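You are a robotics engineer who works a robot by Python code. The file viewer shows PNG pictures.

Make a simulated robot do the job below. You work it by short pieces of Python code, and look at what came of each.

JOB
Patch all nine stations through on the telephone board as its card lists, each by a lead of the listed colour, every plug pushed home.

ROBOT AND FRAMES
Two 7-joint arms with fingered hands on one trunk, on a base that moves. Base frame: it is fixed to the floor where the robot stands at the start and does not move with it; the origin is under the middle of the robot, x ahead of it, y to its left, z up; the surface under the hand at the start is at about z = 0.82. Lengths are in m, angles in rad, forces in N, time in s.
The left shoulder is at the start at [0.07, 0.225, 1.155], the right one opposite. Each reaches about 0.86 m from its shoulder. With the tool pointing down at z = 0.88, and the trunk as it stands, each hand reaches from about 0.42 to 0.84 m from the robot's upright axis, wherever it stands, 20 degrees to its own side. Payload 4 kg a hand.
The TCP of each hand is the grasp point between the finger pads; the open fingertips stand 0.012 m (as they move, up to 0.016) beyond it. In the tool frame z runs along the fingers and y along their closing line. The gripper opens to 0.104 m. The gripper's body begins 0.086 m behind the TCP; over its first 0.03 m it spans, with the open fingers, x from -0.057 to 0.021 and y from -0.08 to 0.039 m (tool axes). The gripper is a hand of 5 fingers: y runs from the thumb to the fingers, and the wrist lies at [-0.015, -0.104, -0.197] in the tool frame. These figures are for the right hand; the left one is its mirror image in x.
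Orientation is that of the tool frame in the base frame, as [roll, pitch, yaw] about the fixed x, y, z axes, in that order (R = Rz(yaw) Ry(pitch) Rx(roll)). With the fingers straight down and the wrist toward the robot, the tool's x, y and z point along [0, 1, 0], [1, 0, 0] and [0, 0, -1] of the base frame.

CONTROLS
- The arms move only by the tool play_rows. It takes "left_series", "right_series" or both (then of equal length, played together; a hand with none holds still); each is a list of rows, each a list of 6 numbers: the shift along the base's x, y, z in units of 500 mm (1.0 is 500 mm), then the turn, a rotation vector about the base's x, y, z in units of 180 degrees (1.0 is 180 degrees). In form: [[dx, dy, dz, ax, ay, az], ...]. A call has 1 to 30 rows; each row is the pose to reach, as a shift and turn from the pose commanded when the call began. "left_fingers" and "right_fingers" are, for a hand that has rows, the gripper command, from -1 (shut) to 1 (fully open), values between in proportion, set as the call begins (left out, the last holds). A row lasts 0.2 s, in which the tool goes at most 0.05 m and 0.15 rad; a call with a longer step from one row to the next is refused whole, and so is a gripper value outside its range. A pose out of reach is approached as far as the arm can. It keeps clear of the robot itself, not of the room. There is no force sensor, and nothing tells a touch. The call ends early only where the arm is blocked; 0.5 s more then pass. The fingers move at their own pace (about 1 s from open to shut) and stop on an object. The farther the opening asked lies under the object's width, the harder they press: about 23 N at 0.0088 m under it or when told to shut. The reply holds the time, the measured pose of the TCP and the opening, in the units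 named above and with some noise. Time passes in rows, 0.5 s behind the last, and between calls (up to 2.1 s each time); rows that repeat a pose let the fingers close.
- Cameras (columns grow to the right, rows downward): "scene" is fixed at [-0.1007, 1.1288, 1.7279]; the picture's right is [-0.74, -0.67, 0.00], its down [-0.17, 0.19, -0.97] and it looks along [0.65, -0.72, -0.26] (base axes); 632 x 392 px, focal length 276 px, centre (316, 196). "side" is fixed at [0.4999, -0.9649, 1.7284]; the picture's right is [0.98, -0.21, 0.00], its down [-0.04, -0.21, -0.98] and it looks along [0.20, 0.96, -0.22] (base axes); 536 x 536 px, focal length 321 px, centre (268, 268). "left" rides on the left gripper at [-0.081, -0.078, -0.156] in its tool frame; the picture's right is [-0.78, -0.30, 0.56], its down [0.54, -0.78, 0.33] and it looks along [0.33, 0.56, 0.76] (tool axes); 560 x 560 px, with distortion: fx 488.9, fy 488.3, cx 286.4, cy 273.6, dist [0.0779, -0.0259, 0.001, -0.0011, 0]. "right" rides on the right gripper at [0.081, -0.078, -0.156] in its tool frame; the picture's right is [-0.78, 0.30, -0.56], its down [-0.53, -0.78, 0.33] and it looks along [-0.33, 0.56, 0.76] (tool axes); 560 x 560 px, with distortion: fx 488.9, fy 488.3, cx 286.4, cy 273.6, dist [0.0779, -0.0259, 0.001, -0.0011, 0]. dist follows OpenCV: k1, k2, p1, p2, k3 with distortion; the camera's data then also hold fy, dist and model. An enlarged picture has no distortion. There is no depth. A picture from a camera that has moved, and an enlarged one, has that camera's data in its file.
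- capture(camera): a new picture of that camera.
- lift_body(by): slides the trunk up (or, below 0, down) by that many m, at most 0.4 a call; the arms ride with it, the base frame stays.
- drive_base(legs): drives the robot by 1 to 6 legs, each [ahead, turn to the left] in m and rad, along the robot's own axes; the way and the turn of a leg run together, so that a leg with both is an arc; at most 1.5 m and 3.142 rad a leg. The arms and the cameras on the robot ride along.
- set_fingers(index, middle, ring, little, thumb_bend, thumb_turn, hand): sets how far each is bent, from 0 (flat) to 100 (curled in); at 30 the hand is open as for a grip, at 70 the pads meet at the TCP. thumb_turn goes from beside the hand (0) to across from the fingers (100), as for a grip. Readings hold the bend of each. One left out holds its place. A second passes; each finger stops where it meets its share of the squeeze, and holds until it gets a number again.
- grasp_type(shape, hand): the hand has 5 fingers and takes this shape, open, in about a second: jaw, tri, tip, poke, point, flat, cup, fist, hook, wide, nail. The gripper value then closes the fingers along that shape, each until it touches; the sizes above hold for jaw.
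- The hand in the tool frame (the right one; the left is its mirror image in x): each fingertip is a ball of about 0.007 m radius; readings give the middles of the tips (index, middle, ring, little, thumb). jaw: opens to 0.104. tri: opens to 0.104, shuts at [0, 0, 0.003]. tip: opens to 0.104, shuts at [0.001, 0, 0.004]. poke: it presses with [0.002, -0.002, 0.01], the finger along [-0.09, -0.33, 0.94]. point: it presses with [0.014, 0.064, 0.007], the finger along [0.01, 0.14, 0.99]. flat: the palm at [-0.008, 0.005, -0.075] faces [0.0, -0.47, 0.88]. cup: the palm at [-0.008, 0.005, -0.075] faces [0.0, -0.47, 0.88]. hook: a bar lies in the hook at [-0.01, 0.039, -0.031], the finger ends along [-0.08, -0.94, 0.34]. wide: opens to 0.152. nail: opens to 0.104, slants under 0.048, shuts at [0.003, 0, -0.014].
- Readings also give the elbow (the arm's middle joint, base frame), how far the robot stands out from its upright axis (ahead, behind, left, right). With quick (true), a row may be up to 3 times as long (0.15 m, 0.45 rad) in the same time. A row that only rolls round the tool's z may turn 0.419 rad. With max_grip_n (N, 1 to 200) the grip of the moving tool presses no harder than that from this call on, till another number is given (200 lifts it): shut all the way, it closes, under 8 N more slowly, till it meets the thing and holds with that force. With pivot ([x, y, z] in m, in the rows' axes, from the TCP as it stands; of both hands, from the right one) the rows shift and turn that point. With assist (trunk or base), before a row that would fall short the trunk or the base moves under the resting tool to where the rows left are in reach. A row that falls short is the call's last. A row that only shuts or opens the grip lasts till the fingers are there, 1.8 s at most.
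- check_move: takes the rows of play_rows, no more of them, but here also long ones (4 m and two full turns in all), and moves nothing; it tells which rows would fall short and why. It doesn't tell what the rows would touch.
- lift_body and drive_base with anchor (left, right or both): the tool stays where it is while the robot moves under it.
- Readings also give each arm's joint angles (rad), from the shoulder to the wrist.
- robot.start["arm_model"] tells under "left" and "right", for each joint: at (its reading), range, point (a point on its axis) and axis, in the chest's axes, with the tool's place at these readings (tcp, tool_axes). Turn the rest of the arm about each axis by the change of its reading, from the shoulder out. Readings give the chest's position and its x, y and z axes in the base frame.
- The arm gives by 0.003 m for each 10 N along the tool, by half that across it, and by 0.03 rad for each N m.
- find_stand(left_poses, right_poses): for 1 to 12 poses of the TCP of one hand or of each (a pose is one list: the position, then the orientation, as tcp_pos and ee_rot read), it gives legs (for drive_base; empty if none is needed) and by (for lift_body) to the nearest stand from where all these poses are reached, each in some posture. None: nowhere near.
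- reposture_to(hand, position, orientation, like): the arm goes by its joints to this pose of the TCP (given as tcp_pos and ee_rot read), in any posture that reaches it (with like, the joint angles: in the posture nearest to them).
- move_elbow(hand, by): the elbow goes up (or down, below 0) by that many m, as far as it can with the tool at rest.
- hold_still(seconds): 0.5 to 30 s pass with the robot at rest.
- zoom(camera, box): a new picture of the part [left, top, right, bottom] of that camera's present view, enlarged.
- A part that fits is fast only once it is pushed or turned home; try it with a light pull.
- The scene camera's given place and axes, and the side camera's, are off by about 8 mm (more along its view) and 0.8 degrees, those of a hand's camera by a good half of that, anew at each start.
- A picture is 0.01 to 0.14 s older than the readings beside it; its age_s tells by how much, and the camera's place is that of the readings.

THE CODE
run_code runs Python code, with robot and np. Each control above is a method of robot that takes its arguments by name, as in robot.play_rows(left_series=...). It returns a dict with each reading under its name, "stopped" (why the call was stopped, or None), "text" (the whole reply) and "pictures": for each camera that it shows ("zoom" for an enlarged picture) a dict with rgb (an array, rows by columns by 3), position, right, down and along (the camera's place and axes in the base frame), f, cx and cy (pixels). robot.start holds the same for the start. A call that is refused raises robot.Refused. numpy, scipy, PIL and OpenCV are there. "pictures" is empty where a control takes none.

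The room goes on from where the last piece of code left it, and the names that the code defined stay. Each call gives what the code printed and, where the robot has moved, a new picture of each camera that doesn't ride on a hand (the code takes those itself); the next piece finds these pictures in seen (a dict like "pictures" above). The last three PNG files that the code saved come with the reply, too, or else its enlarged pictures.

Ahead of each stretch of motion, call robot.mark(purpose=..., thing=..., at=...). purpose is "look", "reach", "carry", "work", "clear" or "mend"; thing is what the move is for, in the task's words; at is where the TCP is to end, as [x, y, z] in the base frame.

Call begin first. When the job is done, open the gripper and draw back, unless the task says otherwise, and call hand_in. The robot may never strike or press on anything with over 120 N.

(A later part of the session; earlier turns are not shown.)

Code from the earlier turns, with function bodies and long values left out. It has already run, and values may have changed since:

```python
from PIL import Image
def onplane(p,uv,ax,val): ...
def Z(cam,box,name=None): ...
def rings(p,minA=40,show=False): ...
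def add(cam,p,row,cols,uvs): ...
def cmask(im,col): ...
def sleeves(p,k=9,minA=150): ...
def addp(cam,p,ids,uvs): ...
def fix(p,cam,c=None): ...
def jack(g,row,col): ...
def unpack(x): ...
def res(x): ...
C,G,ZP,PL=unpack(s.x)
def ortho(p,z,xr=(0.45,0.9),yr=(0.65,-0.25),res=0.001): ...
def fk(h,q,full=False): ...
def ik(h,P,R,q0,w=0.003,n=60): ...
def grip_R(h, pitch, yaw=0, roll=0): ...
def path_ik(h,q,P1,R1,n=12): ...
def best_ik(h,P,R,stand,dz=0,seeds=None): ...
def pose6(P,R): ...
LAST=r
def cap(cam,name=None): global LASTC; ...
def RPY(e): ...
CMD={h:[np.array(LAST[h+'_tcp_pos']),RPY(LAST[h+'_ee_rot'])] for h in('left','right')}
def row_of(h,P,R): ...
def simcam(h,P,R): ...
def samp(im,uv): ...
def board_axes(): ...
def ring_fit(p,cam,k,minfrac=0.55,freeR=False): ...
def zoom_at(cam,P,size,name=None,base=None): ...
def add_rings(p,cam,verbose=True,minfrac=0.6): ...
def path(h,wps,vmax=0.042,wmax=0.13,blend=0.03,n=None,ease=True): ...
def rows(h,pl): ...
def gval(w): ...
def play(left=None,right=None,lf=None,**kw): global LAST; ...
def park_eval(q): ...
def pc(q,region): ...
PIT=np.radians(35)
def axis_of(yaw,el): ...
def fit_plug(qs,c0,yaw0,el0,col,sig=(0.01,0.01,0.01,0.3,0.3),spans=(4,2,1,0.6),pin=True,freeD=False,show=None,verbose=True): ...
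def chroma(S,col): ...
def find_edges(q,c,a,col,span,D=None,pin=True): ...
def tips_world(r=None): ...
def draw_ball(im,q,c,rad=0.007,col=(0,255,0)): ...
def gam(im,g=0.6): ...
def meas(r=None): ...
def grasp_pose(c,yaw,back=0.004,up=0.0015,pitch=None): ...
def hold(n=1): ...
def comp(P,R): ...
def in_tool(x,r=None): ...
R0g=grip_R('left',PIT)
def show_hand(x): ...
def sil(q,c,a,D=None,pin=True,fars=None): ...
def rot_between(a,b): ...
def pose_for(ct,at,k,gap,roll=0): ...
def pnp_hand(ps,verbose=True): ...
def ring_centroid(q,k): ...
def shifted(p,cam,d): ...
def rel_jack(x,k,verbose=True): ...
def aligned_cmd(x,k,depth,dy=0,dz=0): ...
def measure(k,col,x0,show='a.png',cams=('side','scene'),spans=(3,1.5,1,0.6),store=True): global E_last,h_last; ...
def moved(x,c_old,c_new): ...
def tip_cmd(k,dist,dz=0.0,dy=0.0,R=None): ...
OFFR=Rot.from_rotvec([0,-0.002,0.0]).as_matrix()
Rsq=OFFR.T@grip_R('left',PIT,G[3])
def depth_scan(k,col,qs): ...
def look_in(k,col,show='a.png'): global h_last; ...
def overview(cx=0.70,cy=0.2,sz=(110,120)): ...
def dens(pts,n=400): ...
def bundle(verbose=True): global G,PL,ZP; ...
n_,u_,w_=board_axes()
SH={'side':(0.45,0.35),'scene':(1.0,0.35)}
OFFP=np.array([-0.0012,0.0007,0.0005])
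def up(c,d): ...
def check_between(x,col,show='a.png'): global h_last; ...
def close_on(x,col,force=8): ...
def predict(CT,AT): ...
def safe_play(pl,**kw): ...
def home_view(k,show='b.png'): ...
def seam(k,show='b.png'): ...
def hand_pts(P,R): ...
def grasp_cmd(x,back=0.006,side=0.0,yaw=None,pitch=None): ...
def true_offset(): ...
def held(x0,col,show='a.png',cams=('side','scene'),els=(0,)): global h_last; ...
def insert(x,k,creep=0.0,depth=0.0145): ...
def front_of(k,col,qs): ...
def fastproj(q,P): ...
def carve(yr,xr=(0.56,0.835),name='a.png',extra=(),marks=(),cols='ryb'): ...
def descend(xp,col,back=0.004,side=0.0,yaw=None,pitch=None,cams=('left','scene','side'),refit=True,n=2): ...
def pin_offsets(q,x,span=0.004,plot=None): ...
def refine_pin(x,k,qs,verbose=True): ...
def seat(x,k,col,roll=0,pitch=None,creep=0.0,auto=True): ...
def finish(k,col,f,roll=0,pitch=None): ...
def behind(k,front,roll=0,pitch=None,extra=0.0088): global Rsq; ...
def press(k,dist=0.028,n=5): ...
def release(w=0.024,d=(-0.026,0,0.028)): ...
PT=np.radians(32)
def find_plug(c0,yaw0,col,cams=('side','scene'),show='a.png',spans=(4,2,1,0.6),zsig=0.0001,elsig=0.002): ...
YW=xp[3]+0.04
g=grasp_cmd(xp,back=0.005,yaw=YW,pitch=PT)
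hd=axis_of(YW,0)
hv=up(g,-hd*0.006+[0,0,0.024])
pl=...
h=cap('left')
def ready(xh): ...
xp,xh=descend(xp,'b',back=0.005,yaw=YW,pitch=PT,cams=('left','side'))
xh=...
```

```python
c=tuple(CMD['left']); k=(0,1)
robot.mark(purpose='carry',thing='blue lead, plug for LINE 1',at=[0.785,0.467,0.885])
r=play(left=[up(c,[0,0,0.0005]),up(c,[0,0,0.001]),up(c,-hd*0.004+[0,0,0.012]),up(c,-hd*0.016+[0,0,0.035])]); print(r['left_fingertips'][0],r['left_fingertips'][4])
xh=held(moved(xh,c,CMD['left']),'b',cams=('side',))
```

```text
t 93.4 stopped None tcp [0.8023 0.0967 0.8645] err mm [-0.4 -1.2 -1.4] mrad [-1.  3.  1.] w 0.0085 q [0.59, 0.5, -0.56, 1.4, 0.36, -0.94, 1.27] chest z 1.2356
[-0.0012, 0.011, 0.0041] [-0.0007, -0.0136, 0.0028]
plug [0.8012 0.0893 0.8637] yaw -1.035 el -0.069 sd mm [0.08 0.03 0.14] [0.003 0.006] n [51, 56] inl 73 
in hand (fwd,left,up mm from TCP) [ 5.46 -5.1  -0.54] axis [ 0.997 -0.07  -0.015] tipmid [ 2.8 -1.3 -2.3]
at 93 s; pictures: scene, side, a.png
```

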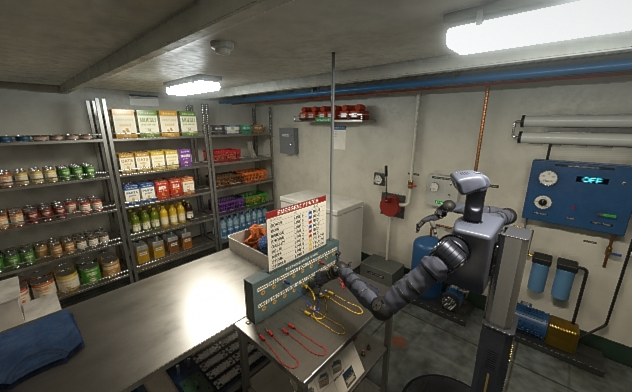

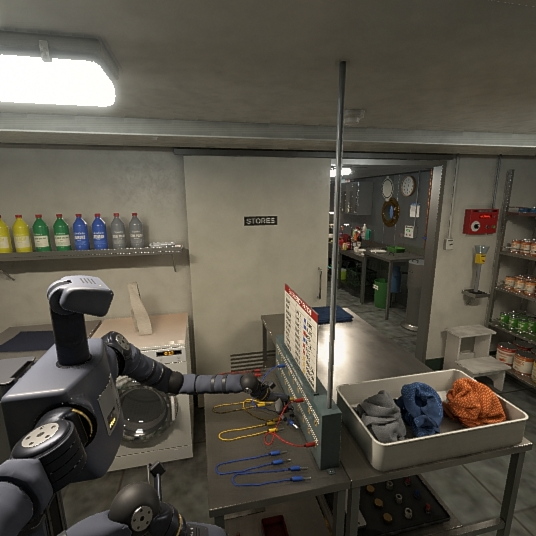

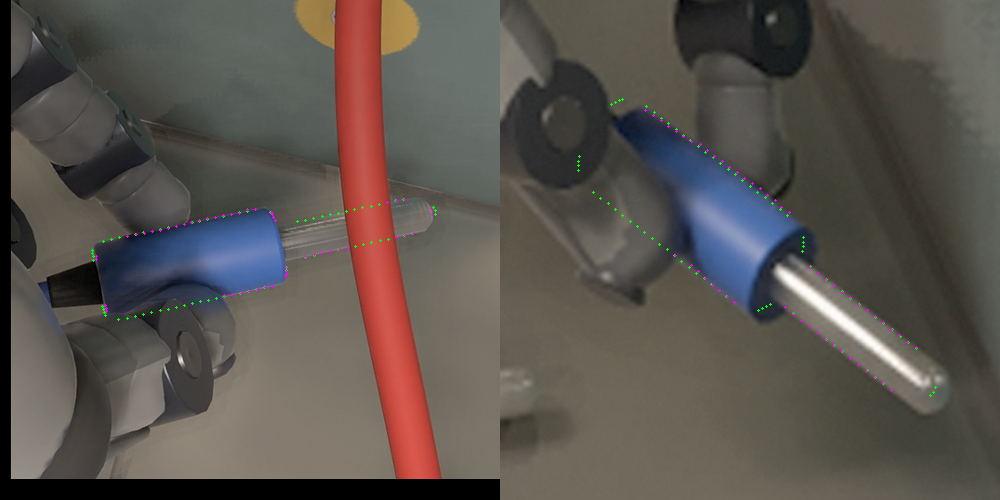

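```python
CT=R0g.T@np.array([0.0058,-0.002,-0.0035]); AT=R0g.T@axis_of(-0.06,0.03)
Pi,Ri=pose_for(CT,AT,k,0.007); ci=comp(Pi,Ri); c=tuple(CMD['left'])
pl=path('left',[(np.array([0.762,0.16,0.975]),grip_R('left',PT,-0.85)),(np.array([0.755,0.27,1.015]),grip_R('left',PT,-0.3)),(np.array([0.755,0.41,1.015]),ci[1]),(np.array([0.765,0.466,0.94]),ci[1]),up(ci,[-0.012,0,0.004]),ci],blend=0.025,vmax=0.04); print(len(pl))
r=safe_play(pl); print(r['left_fingertips'][0],r['left_fingertips'][4])
def measure2(k,col,x0,show='c.png'):
    x=measure(k,col,x0,show=None,spans=(4,3,2,1,0.6)); x=refine_pin(x,k,QS)
    x=fit_plug(QS,x[:3],x[3],x[4],col,spans=(0.8,0.6),show=show,verbose=False); x=refine_pin(x,k,QS); show_hand(x); return x
x=measure2(k,'b',predict(CT,AT)); overview(0.72,0.36);
```

```text
17
t 97.3 stopped None tcp [0.7866 0.4682 0.8858] err mm [-0.6  0.7  1. ] mrad [-2. -2. -1.] w 0.0069 q [0.73, 0.66, -0.32, 0.9, 0.02, -1.05, 1.82] chest z 1.2355
[-0.0012, 0.011, 0.0041] [-0.0016, -0.013, 0.0035]
pnp [(0, 1), (0, 1), (0, 2), (1, 1)] [-0.4 -0.3  0.5 -0.8 -0.8  0. ] res px 0.5
plug [0.7944 0.4662 0.8824] yaw 0.100 el -0.012 sd mm [0.03 0.05 0.09] [0.002 0.003] n [59, 52, 26] inl 106 
tip rel jack mm (in,left,up) [-4.64  3.75  0.22] yaw 0.090 el -0.012
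pin refine mm [-0.03  0.03] [-0.003 -0.002] res [-0.05 -0.16  0.42 -0.04  0.29  0.05]
tip rel jack mm (in,left,up) [-4.62  3.67  0.22] yaw 0.087 el -0.015
pin refine mm [-0.03  0.03] [-0.003 -0.002] res [-0.05 -0.17  0.42 -0.04  0.29  0.05]
tip rel jack mm (in,left,up) [-4.62  3.67  0.22] yaw 0.087 el -0.015
in hand (fwd,left,up mm from TCP) [ 7.7  -2.45 -3.06] axis [0.999 0.028 0.015] tipmid [ 3.3 -1.  -2.3]
at 98 s; pictures: scene, side, c.png, a.png, b.png
```

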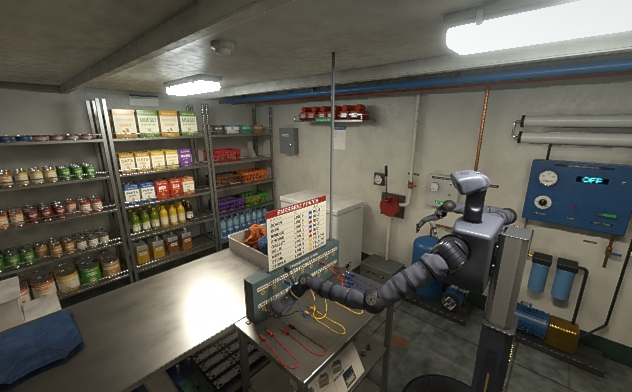

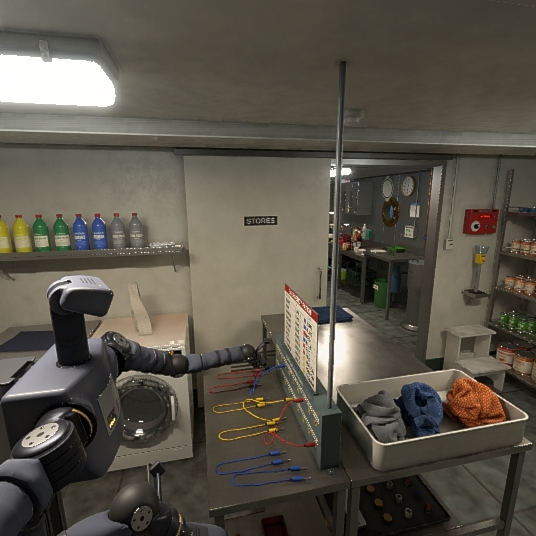

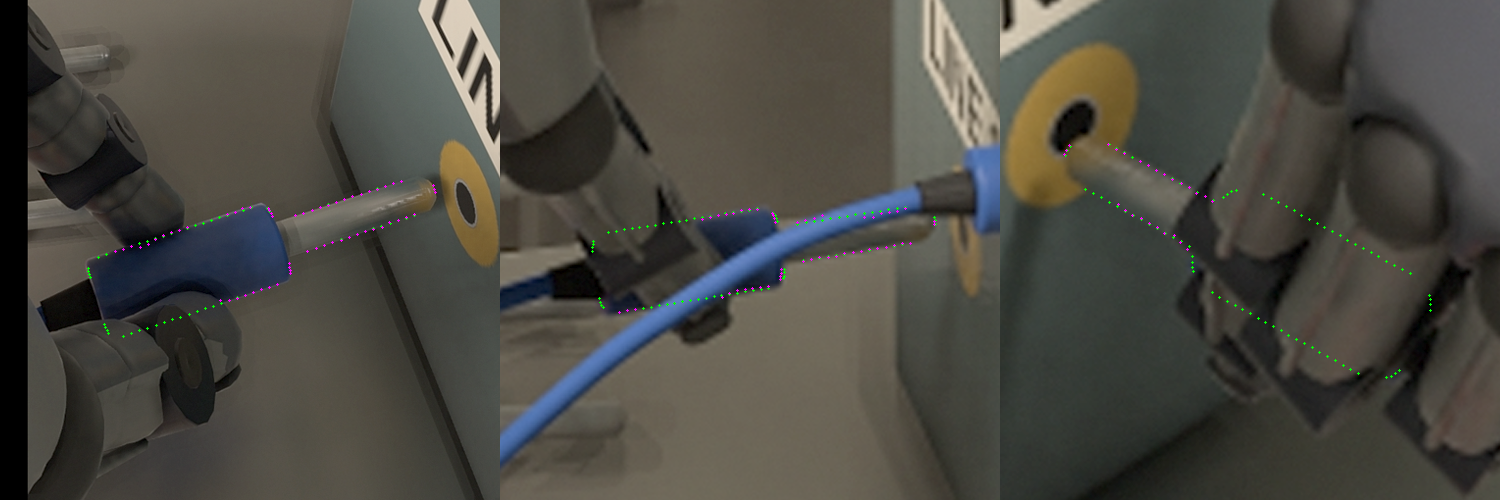

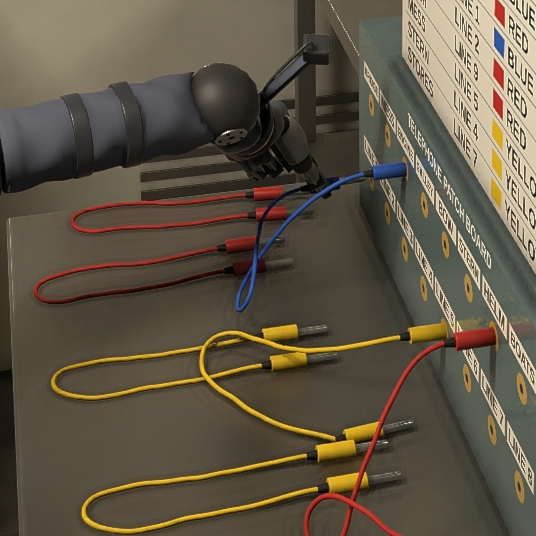

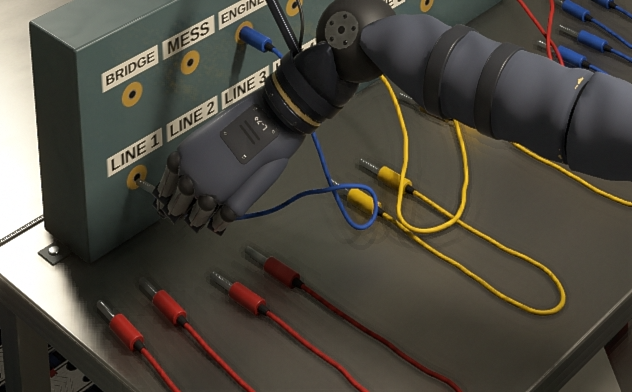

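```python
def finish(k,col,f,roll=0,pitch=None):
    behind(k,f,roll=roll,pitch=pitch); print(tips_world()[[0,4]]-jack(G,*k))
    qs=look_in(k,col); f2=front_of(k,col,qs); print('front',f2)
    if f2 is None or abs(f2-f)>0.003: print('CHECK2'); return False
    press(k,0.0295); print(tips_world()[[0,4]]-jack(G,*k)); home_view(k,'b.png'); seam(k,'c.png'); return True
def work_mark(k,name): robot.mark(purpose='work',thing=name,at=(jack(G,*k)+[-0.036,0,0.003]).tolist())
work_mark(k,'blue plug into LINE 1')
seat(x,k,'b')
```

```text
t 99.3 stopped None tcp [0.8045 0.4706 0.8857] err mm [-1.8  1.9  1.9] mrad [ 4. -0. -2.] w 0.0059 q [0.78, 0.64, -0.33, 0.79, 0.06, -0.93, 1.73] chest z 1.2357
[-0.0012, 0.011, 0.0041] [-0.0004, -0.0132, 0.0028]
left [(np.float64(51.0), np.float64(19.5))]; side [(np.float64(74.2), np.float64(61.2)), (np.float64(53.7), np.float64(8.7))]; scene []; 
front 0.01924999999999996
t 101.2 stopped None tcp [0.783  0.4675 0.8834] err mm [-0.5  0.9  0.9] mrad [ 1. -0. -6.] w 0.018 q [0.67, 0.7, -0.32, 0.96, 0.08, -1.0, 1.8] chest z 1.236
[[-0.0591  0.017  -0.0014]
 [-0.0594 -0.017  -0.0007]]
left [(np.float64(74.2), np.float64(60.7)), (np.float64(51.0), np.float64(19.0))]; side [(np.float64(54.0), np.float64(8.7))]; scene [(np.float64(35.2), np.float64(19.5))]; 
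front 0.01899999999999996
t 103.5 stopped None tcp [0.8023 0.4696 0.8883] err mm [-11.8   2.7   6.2] mrad [ 5. 10. -2.] w 0.0048 q [0.8, 0.64, -0.35, 0.77, 0.04, -0.94, 1.76] chest z 1.2365
[[-0.0393  0.0087  0.0051]
 [-0.0536 -0.0051 -0.0011]]
px/mm 15.3
at 104 s; pictures: scene, side, a.png, b.png, c.png
```

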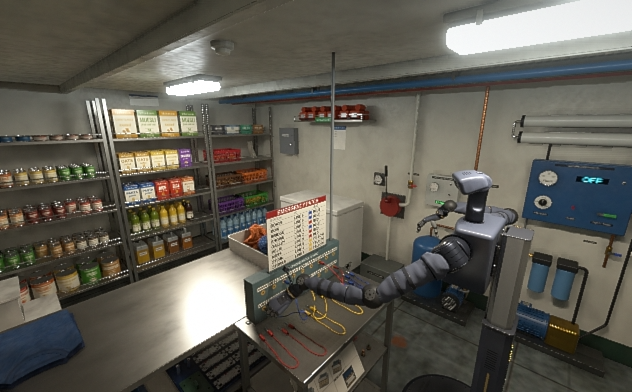

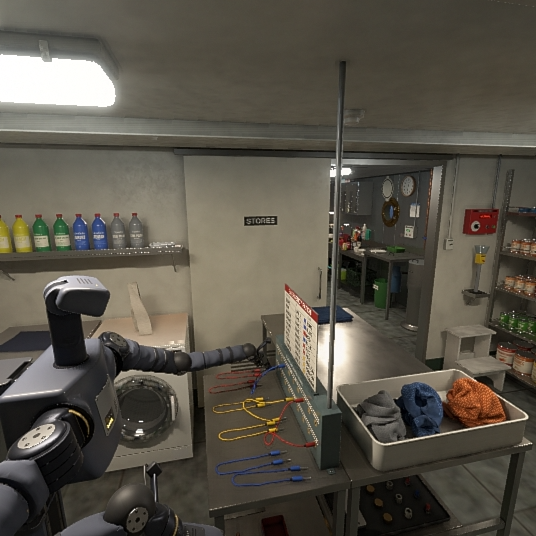

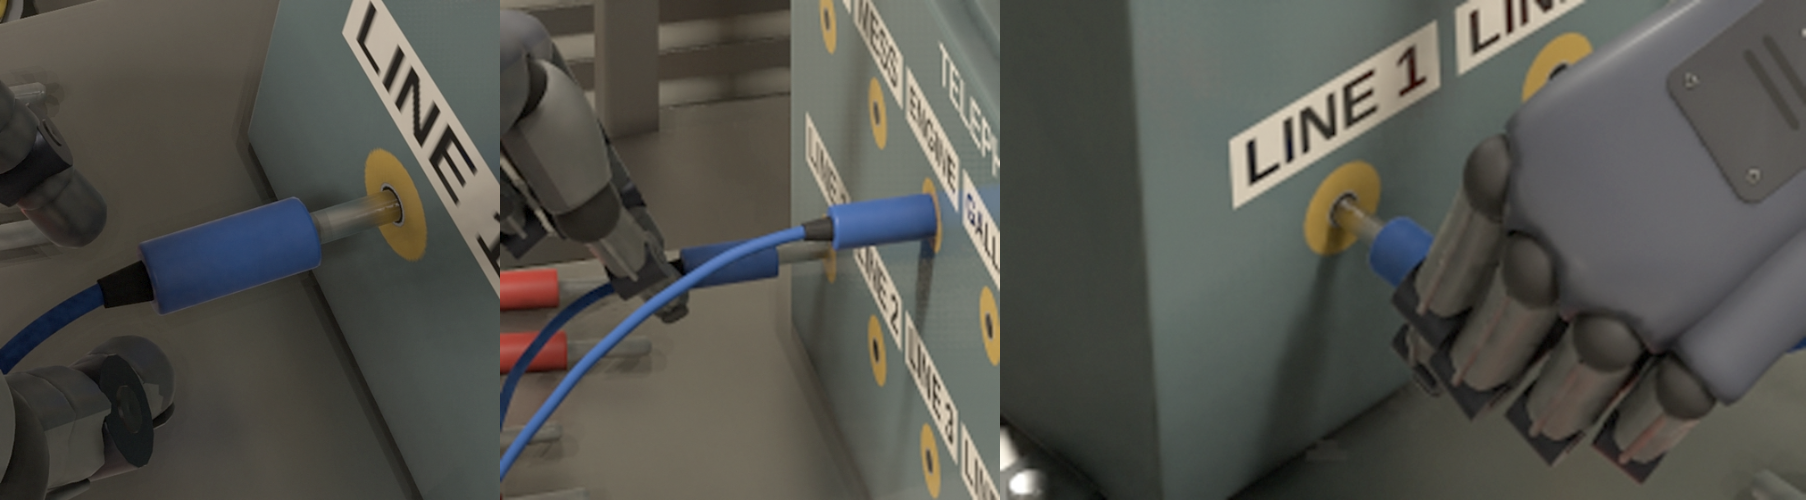

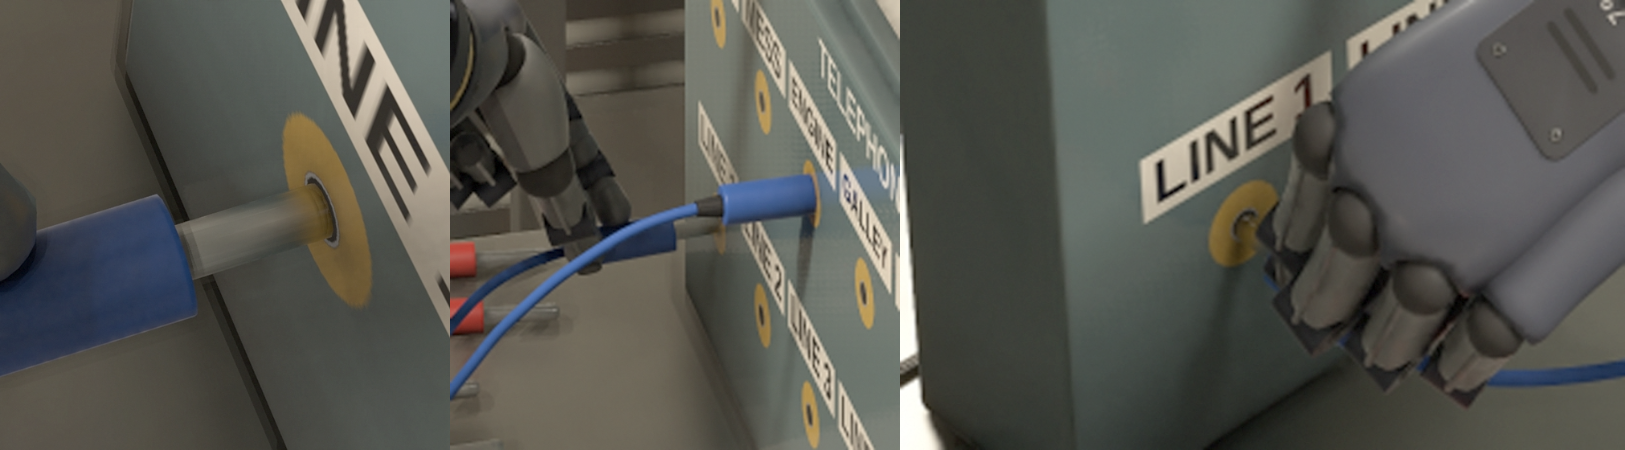

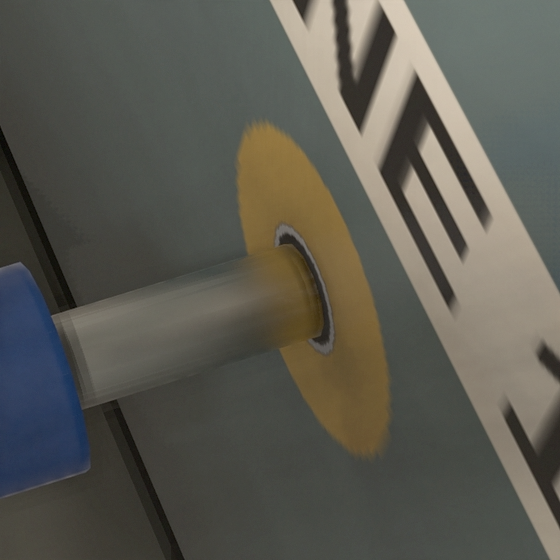

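```python
def behind(k,front,roll=0,pitch=None,extra=0.0085,dz=-0.0028):
    global Rsq
    Rsq=OFFR.T@grip_R('left',pitch or PIT,G[3],roll)
    tg=tip_cmd(k,front+0.032+extra,dz=dz,R=Rsq)
    return play(left=hold(1)+path('left',[tg],n=2),lf=gval(0.020))
robot.mark(purpose='mend',thing='blue plug into LINE 1',at=(jack(G,*k)+[-0.036,0,0.003]).tolist())
Rsq=OFFR.T@grip_R('left',PIT,G[3]); tg=tip_cmd(k,0.016+0.0405,dz=-0.0028,R=Rsq)
c=tuple(CMD['left']); r=play(left=[up(c,[-0.012,0,0]),up(tg,[0.004,0,0.001]),tg],lf=gval(0.020)); print(tips_world()[[0,4]]-jack(G,*k))
qs=look_in(k,'b'); f=front_of(k,'b',qs); print(f); o=true_offset(); print(o*1000)
J=jack(G,*k); x=fit_plug([fix(zoom_at('left',J-0.03*n_,250),'left'),qs[1],qs[2]],J-(f+0.016)*n_,G[3],0,'b',spans=(2,1,0.6),pin=False,show='b.png'); rel_jack(x,k); print(x[:3]-J)
```

```text
t 104.8 stopped None tcp [0.7861 0.4687 0.8809] err mm [-1.   2.1  0. ] mrad [ 0.  1. -5.] w 0.0216 q [0.68, 0.68, -0.31, 0.93, 0.07, -0.98, 1.79] chest z 1.2345
[[-0.0574  0.0195 -0.004 ]
 [-0.0567 -0.0174 -0.0032]]
left [(np.float64(74.2), np.float64(59.7)), (np.float64(50.2), np.float64(18.5))]; side [(np.float64(54.5), np.float64(8.7))]; scene [(np.float64(32.7), np.float64(19.2))]; 
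0.01837499999999996
pnp [(0, 1), (1, 1)] [-0.4  0.8 -0.2  0.2  0.  -0.1] res px 0.0
[-0.7158  1.8467  0.0543]
plug [0.8115 0.4665 0.8805] yaw 0.018 el 0.031 sd mm [0.04 0.03 0.04] [0.003 0.005] n [51, 46, 16] inl 64 
tip rel jack mm (in,left,up) [12.63  0.1   0.32] yaw 0.008 el 0.031
[-0.0333 -0.0006 -0.0011]
at 105 s; pictures: scene, side, a.png, b.png
```

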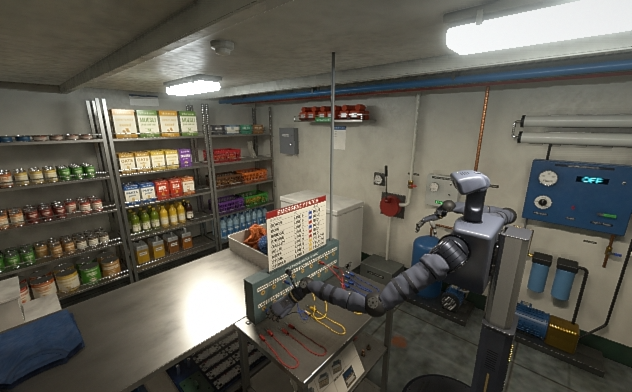

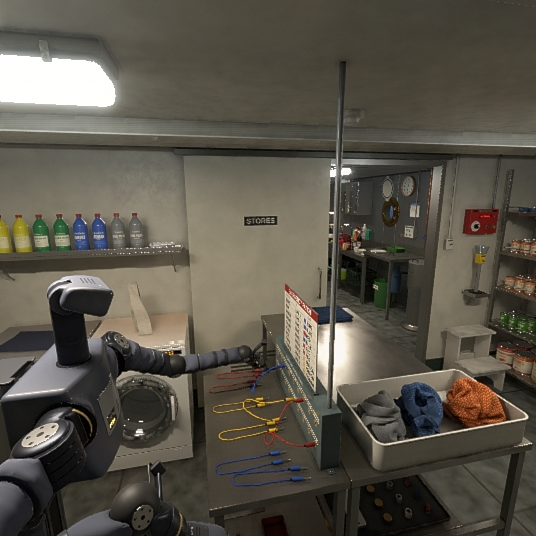

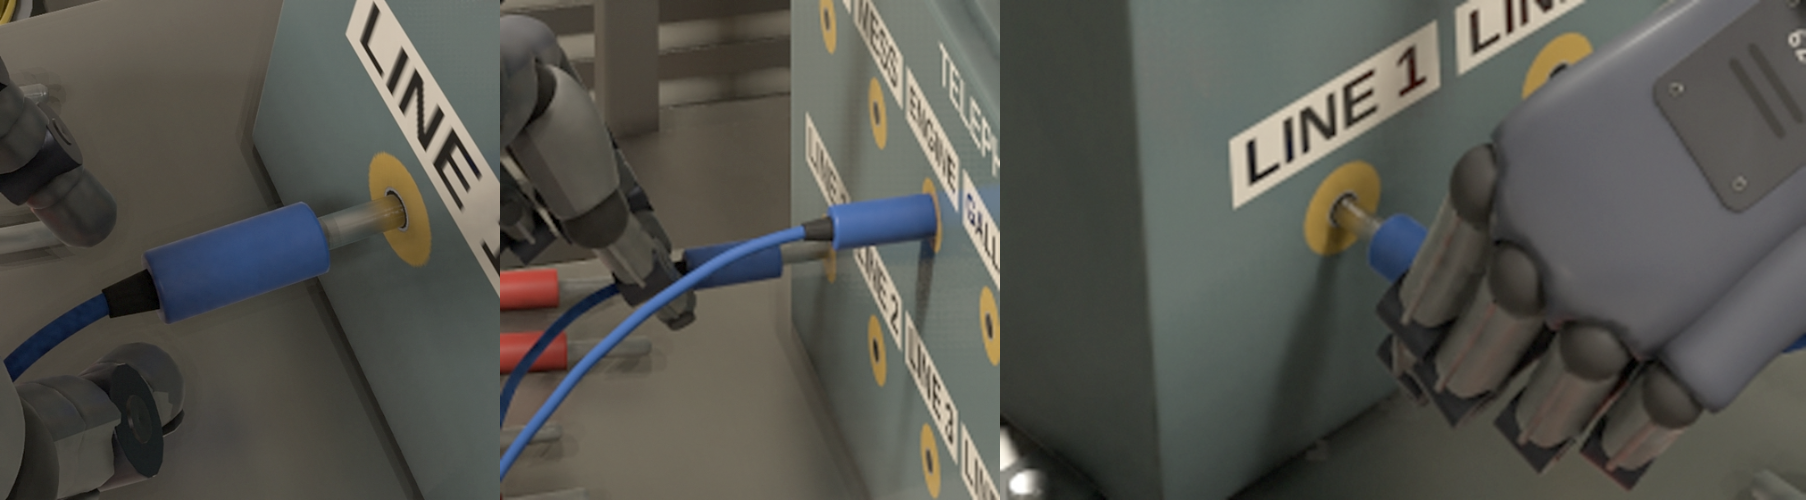

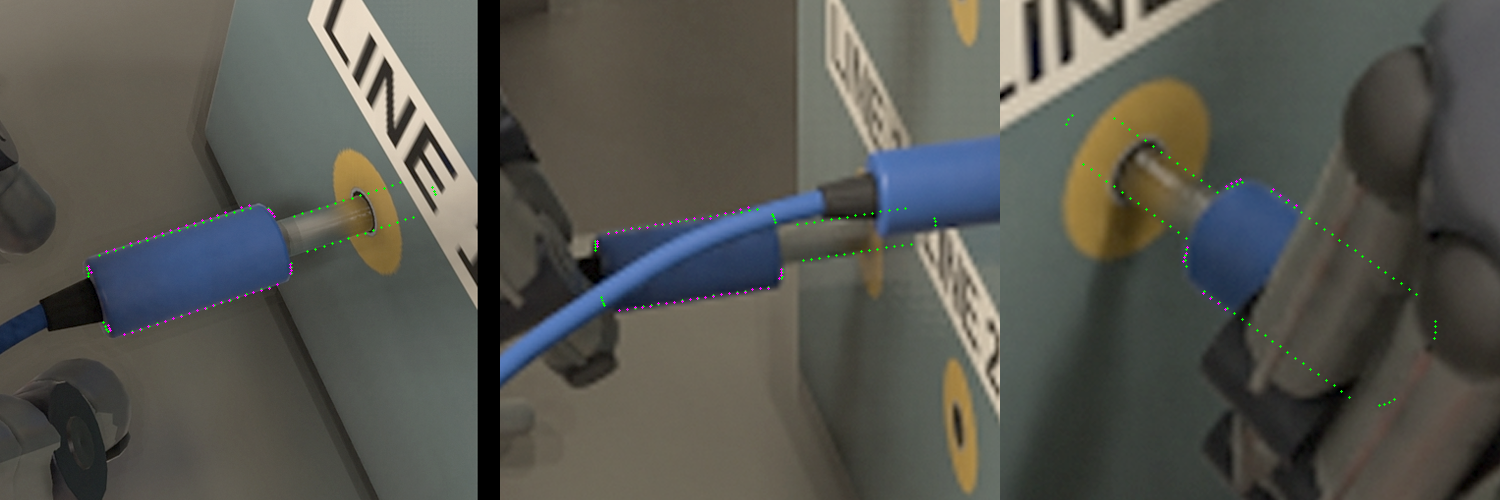

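```python
def fork_cmd(k,dist,dz,o):
    P,R=tip_cmd(k,dist,dz=dz,R=Rsq); return P+OFFP-o,R
def press_to(k,dist,dz,o,n,first=None,**kw):
    tg=fork_cmd(k,dist,dz,o); c=CMD['left'][0] if first is None else first[0]
    pl=([] if first is None else [first])+[(c+(tg[0]-c)*s,tg[1]) for s in np.linspace(0,1,n+1)[1:]]
    r=play(left=pl,**kw); print('defl',np.round((np.array(r['left_tcp_pos'])-CMD['left'][0]-o)*1000,1),'tips',np.round((tips_world()[[0,4]]-jack(G,*k))*1000,1).tolist()); return r
r=press_to(k,0.045,-0.003,o,3,first=fork_cmd(k,f+0.0395,-0.0025,o),lf=gval(0.0055),max_grip_n=16)
qs=look_in(k,'b')
```

```text
t 106.2 stopped None tcp [0.795  0.4675 0.8816] err mm [-3.1  1.9  0.5] mrad [-1.  5.  0.] w 0.0093 q [0.73, 0.66, -0.32, 0.87, 0.04, -0.97, 1.78] chest z 1.2353
defl [-2.4  0.1  0.4] tips [[-47.0, 9.4, -1.3], [-48.5, -8.6, -1.6]]
left [(np.float64(67.7), np.float64(55.0)), (np.float64(45.0), np.float64(13.5))]; side [(np.float64(74.2), np.float64(65.7)), (np.float64(53.5), np.float64(8.7))]; scene [(np.float64(25.5), np.float64(14.2))];
at 106 s; pictures: scene, side, a.png
```

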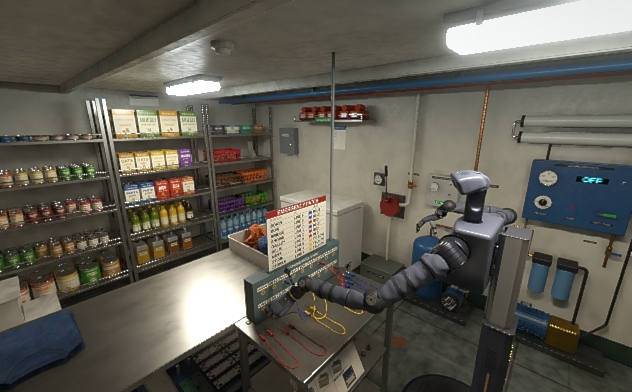

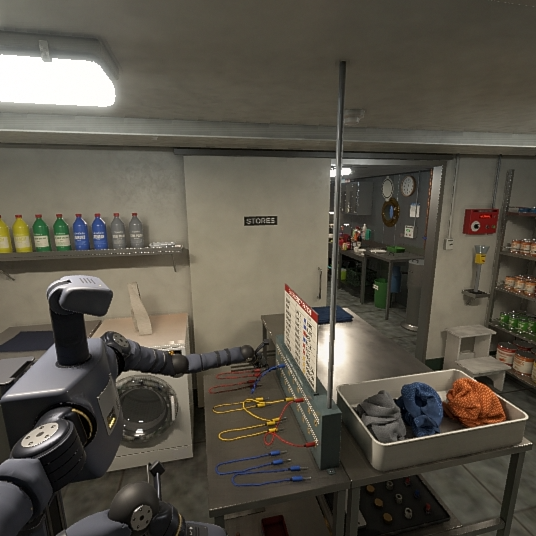

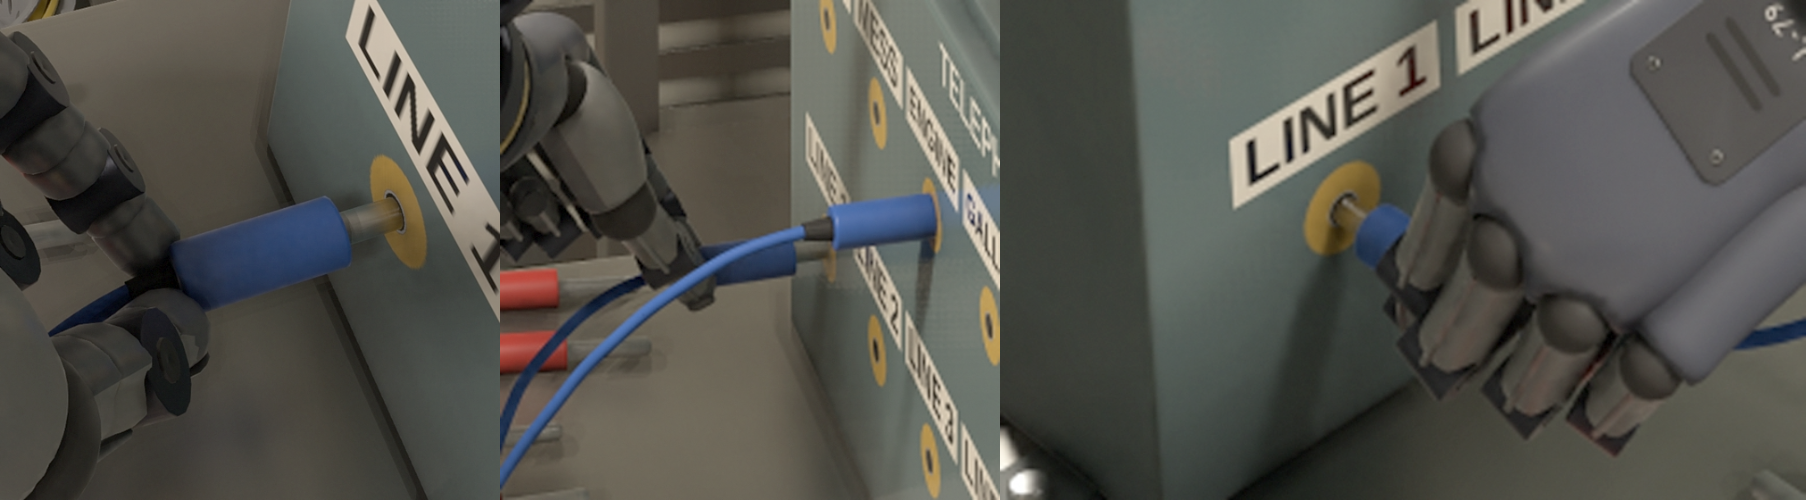

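```python
r=press_to(k,0.028,-0.0036,o,4); home_view(k,'b.png'); seam(k,'c.png')
```

```text
t 107.5 stopped None tcp [0.8051 0.4689 0.8831] err mm [-10.    3.2   2.6] mrad [1. 9. 2.] w 0.0073 q [0.81, 0.62, -0.34, 0.74, 0.02, -0.92, 1.76] chest z 1.2357
defl [-9.3  1.3  2.5] tips [[-36.7, 11.8, -1.3], [-45.2, -8.5, -4.1]]
px/mm 15.8
at 107 s; pictures: scene, side, b.png, c.png
```

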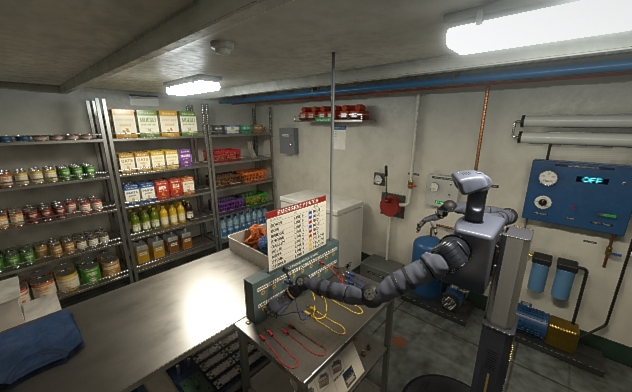

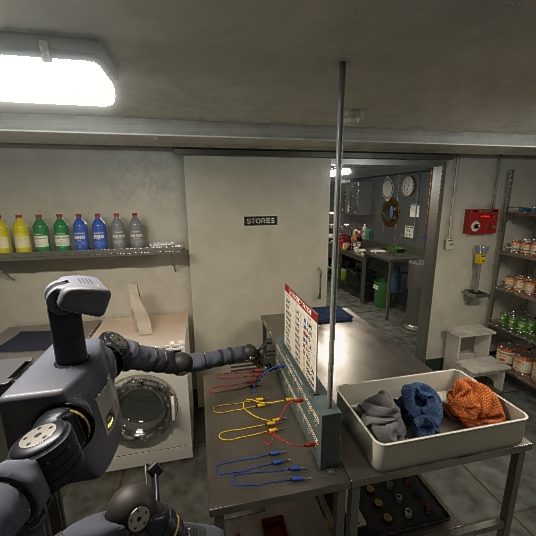

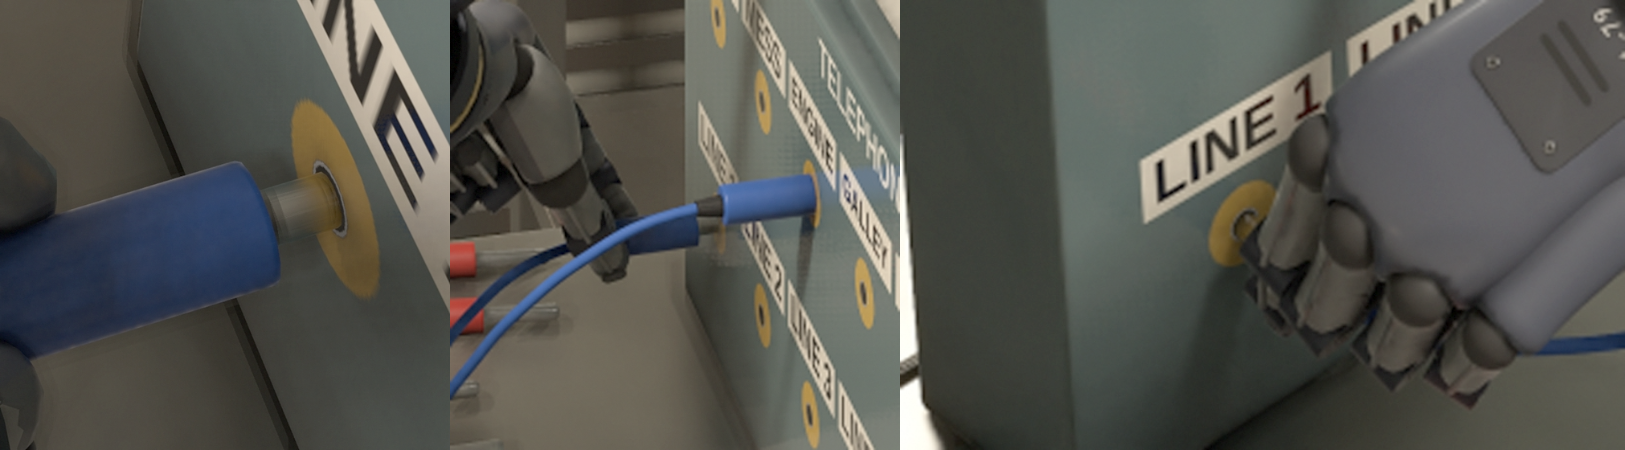

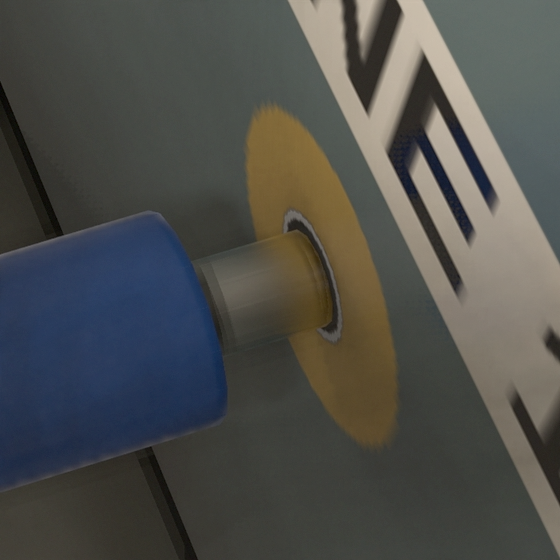

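```python
c=tuple(CMD['left']); tg=fork_cmd(k,0.008+0.0405,-0.002,o)
r=play(left=[up(c,[-0.011,0,0.001]),tg],lf=gval(0.020)); print(np.round((tips_world()[[0,4]]-jack(G,*k))*1000,1))
qs=look_in(k,'b'); f=front_of(k,'b',qs); print(f); o=0.5*o+0.5*true_offset(); print(o*1000)
r=press_to(k,0.0300,-0.0034,o,4,first=fork_cmd(k,f+0.040,-0.002,o),lf=gval(0.0025),max_grip_n=23); home_view(k,'b.png'); seam(k,'c.png')
```

```text
t 108.4 stopped None tcp [0.7944 0.4666 0.8816] err mm [-0.2  1.1 -0.5] mrad [-2.  1. -5.] w 0.0199 q [0.72, 0.66, -0.31, 0.88, 0.05, -0.96, 1.78] chest z 1.2365
[[-48.4  16.3  -3.1]
 [-47.9 -19.4  -1.8]]
left [(np.float64(68.5), np.float64(50.5)), (np.float64(40.7), np.float64(8.7))]; side [(np.float64(74.2), np.float64(64.7)), (np.float64(54.0), np.float64(8.7))]; scene [(np.float64(24.0), np.float64(10.2))]; 
0.008749999999999952
pnp [(0, 1), (0, 2), (1, 1)] [ 0.8  0.9  0.7 -0.4 -0.2  0.4] res px 0.3
[-0.4993  1.7413 -0.3447]
t 110.7 stopped None tcp [0.8065 0.4689 0.881 ] err mm [-6.4  3.1 -0.1] mrad [-1.  6.  5.] w 0.0035 q [0.8, 0.62, -0.32, 0.75, 0.02, -0.92, 1.77] chest z 1.2348
defl [-5.9  1.3  0.2] tips [[-35.1, 10.2, -3.5], [-37.9, -7.8, -4.2]]
px/mm 15.8
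at 111 s; pictures: scene, side, a.png, b.png, c.png
```

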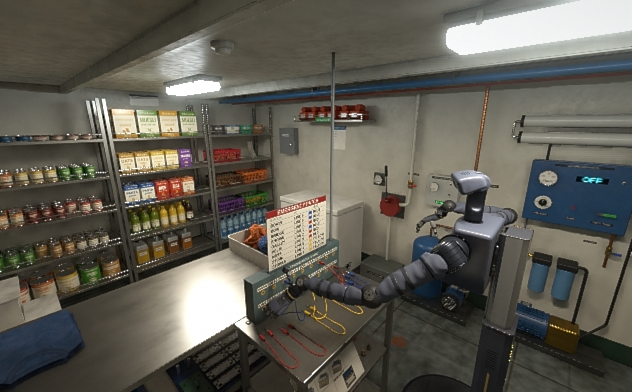

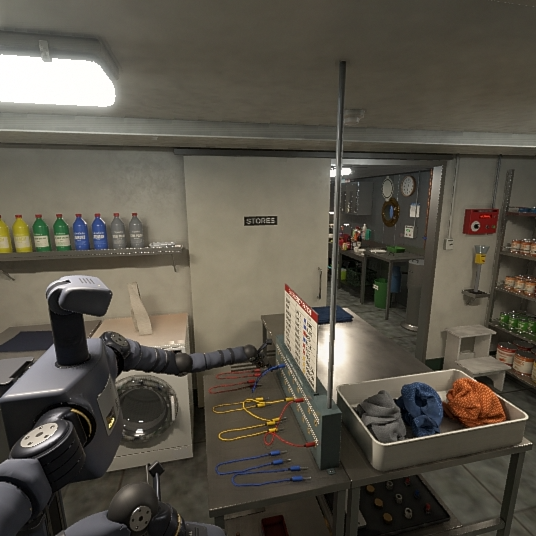

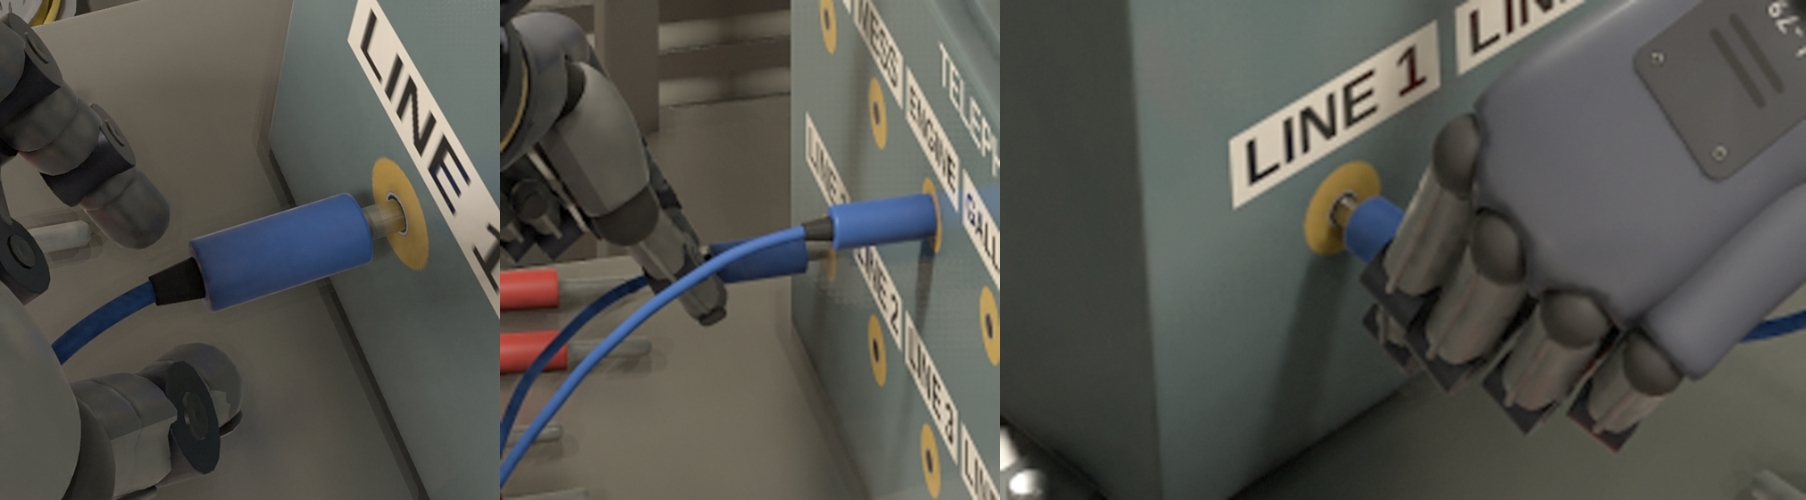

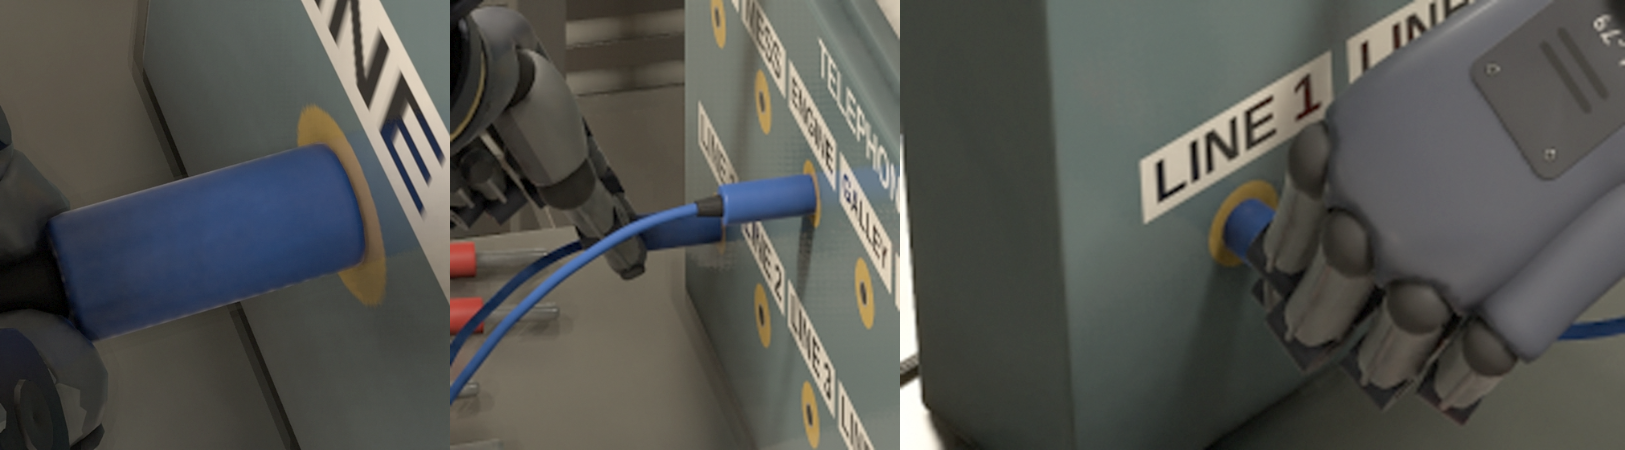

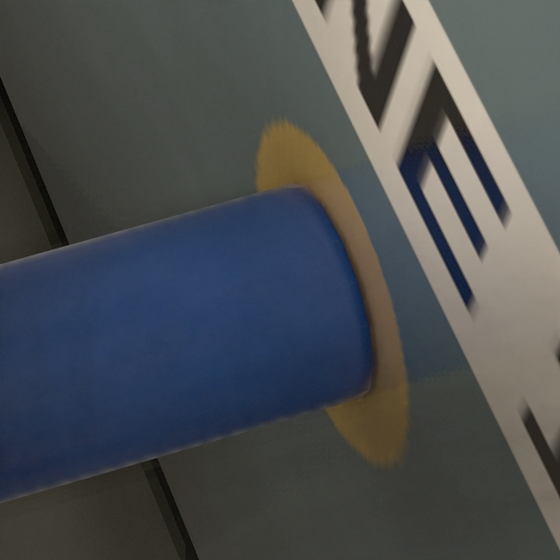

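```python
r=release(0.024,d=(-0.028,0.004,0.03))
oa,ob=overview(0.70,0.38,(85,100)); h=cap('left'); Image.fromarray(gam(h['rgb'],0.7)).save('c.png')
```

```text
t 111.9 stopped None tcp [0.7837 0.4719 0.9105] err mm [-1.2  2.1 -0.6] mrad [ 1. -0. -2.] w 0.0253 q [0.7, 0.72, -0.3, 1.01, 0.1, -1.05, 1.77] chest z 1.2352
at 112 s; pictures: scene, side, a.png, b.png, c.png
```

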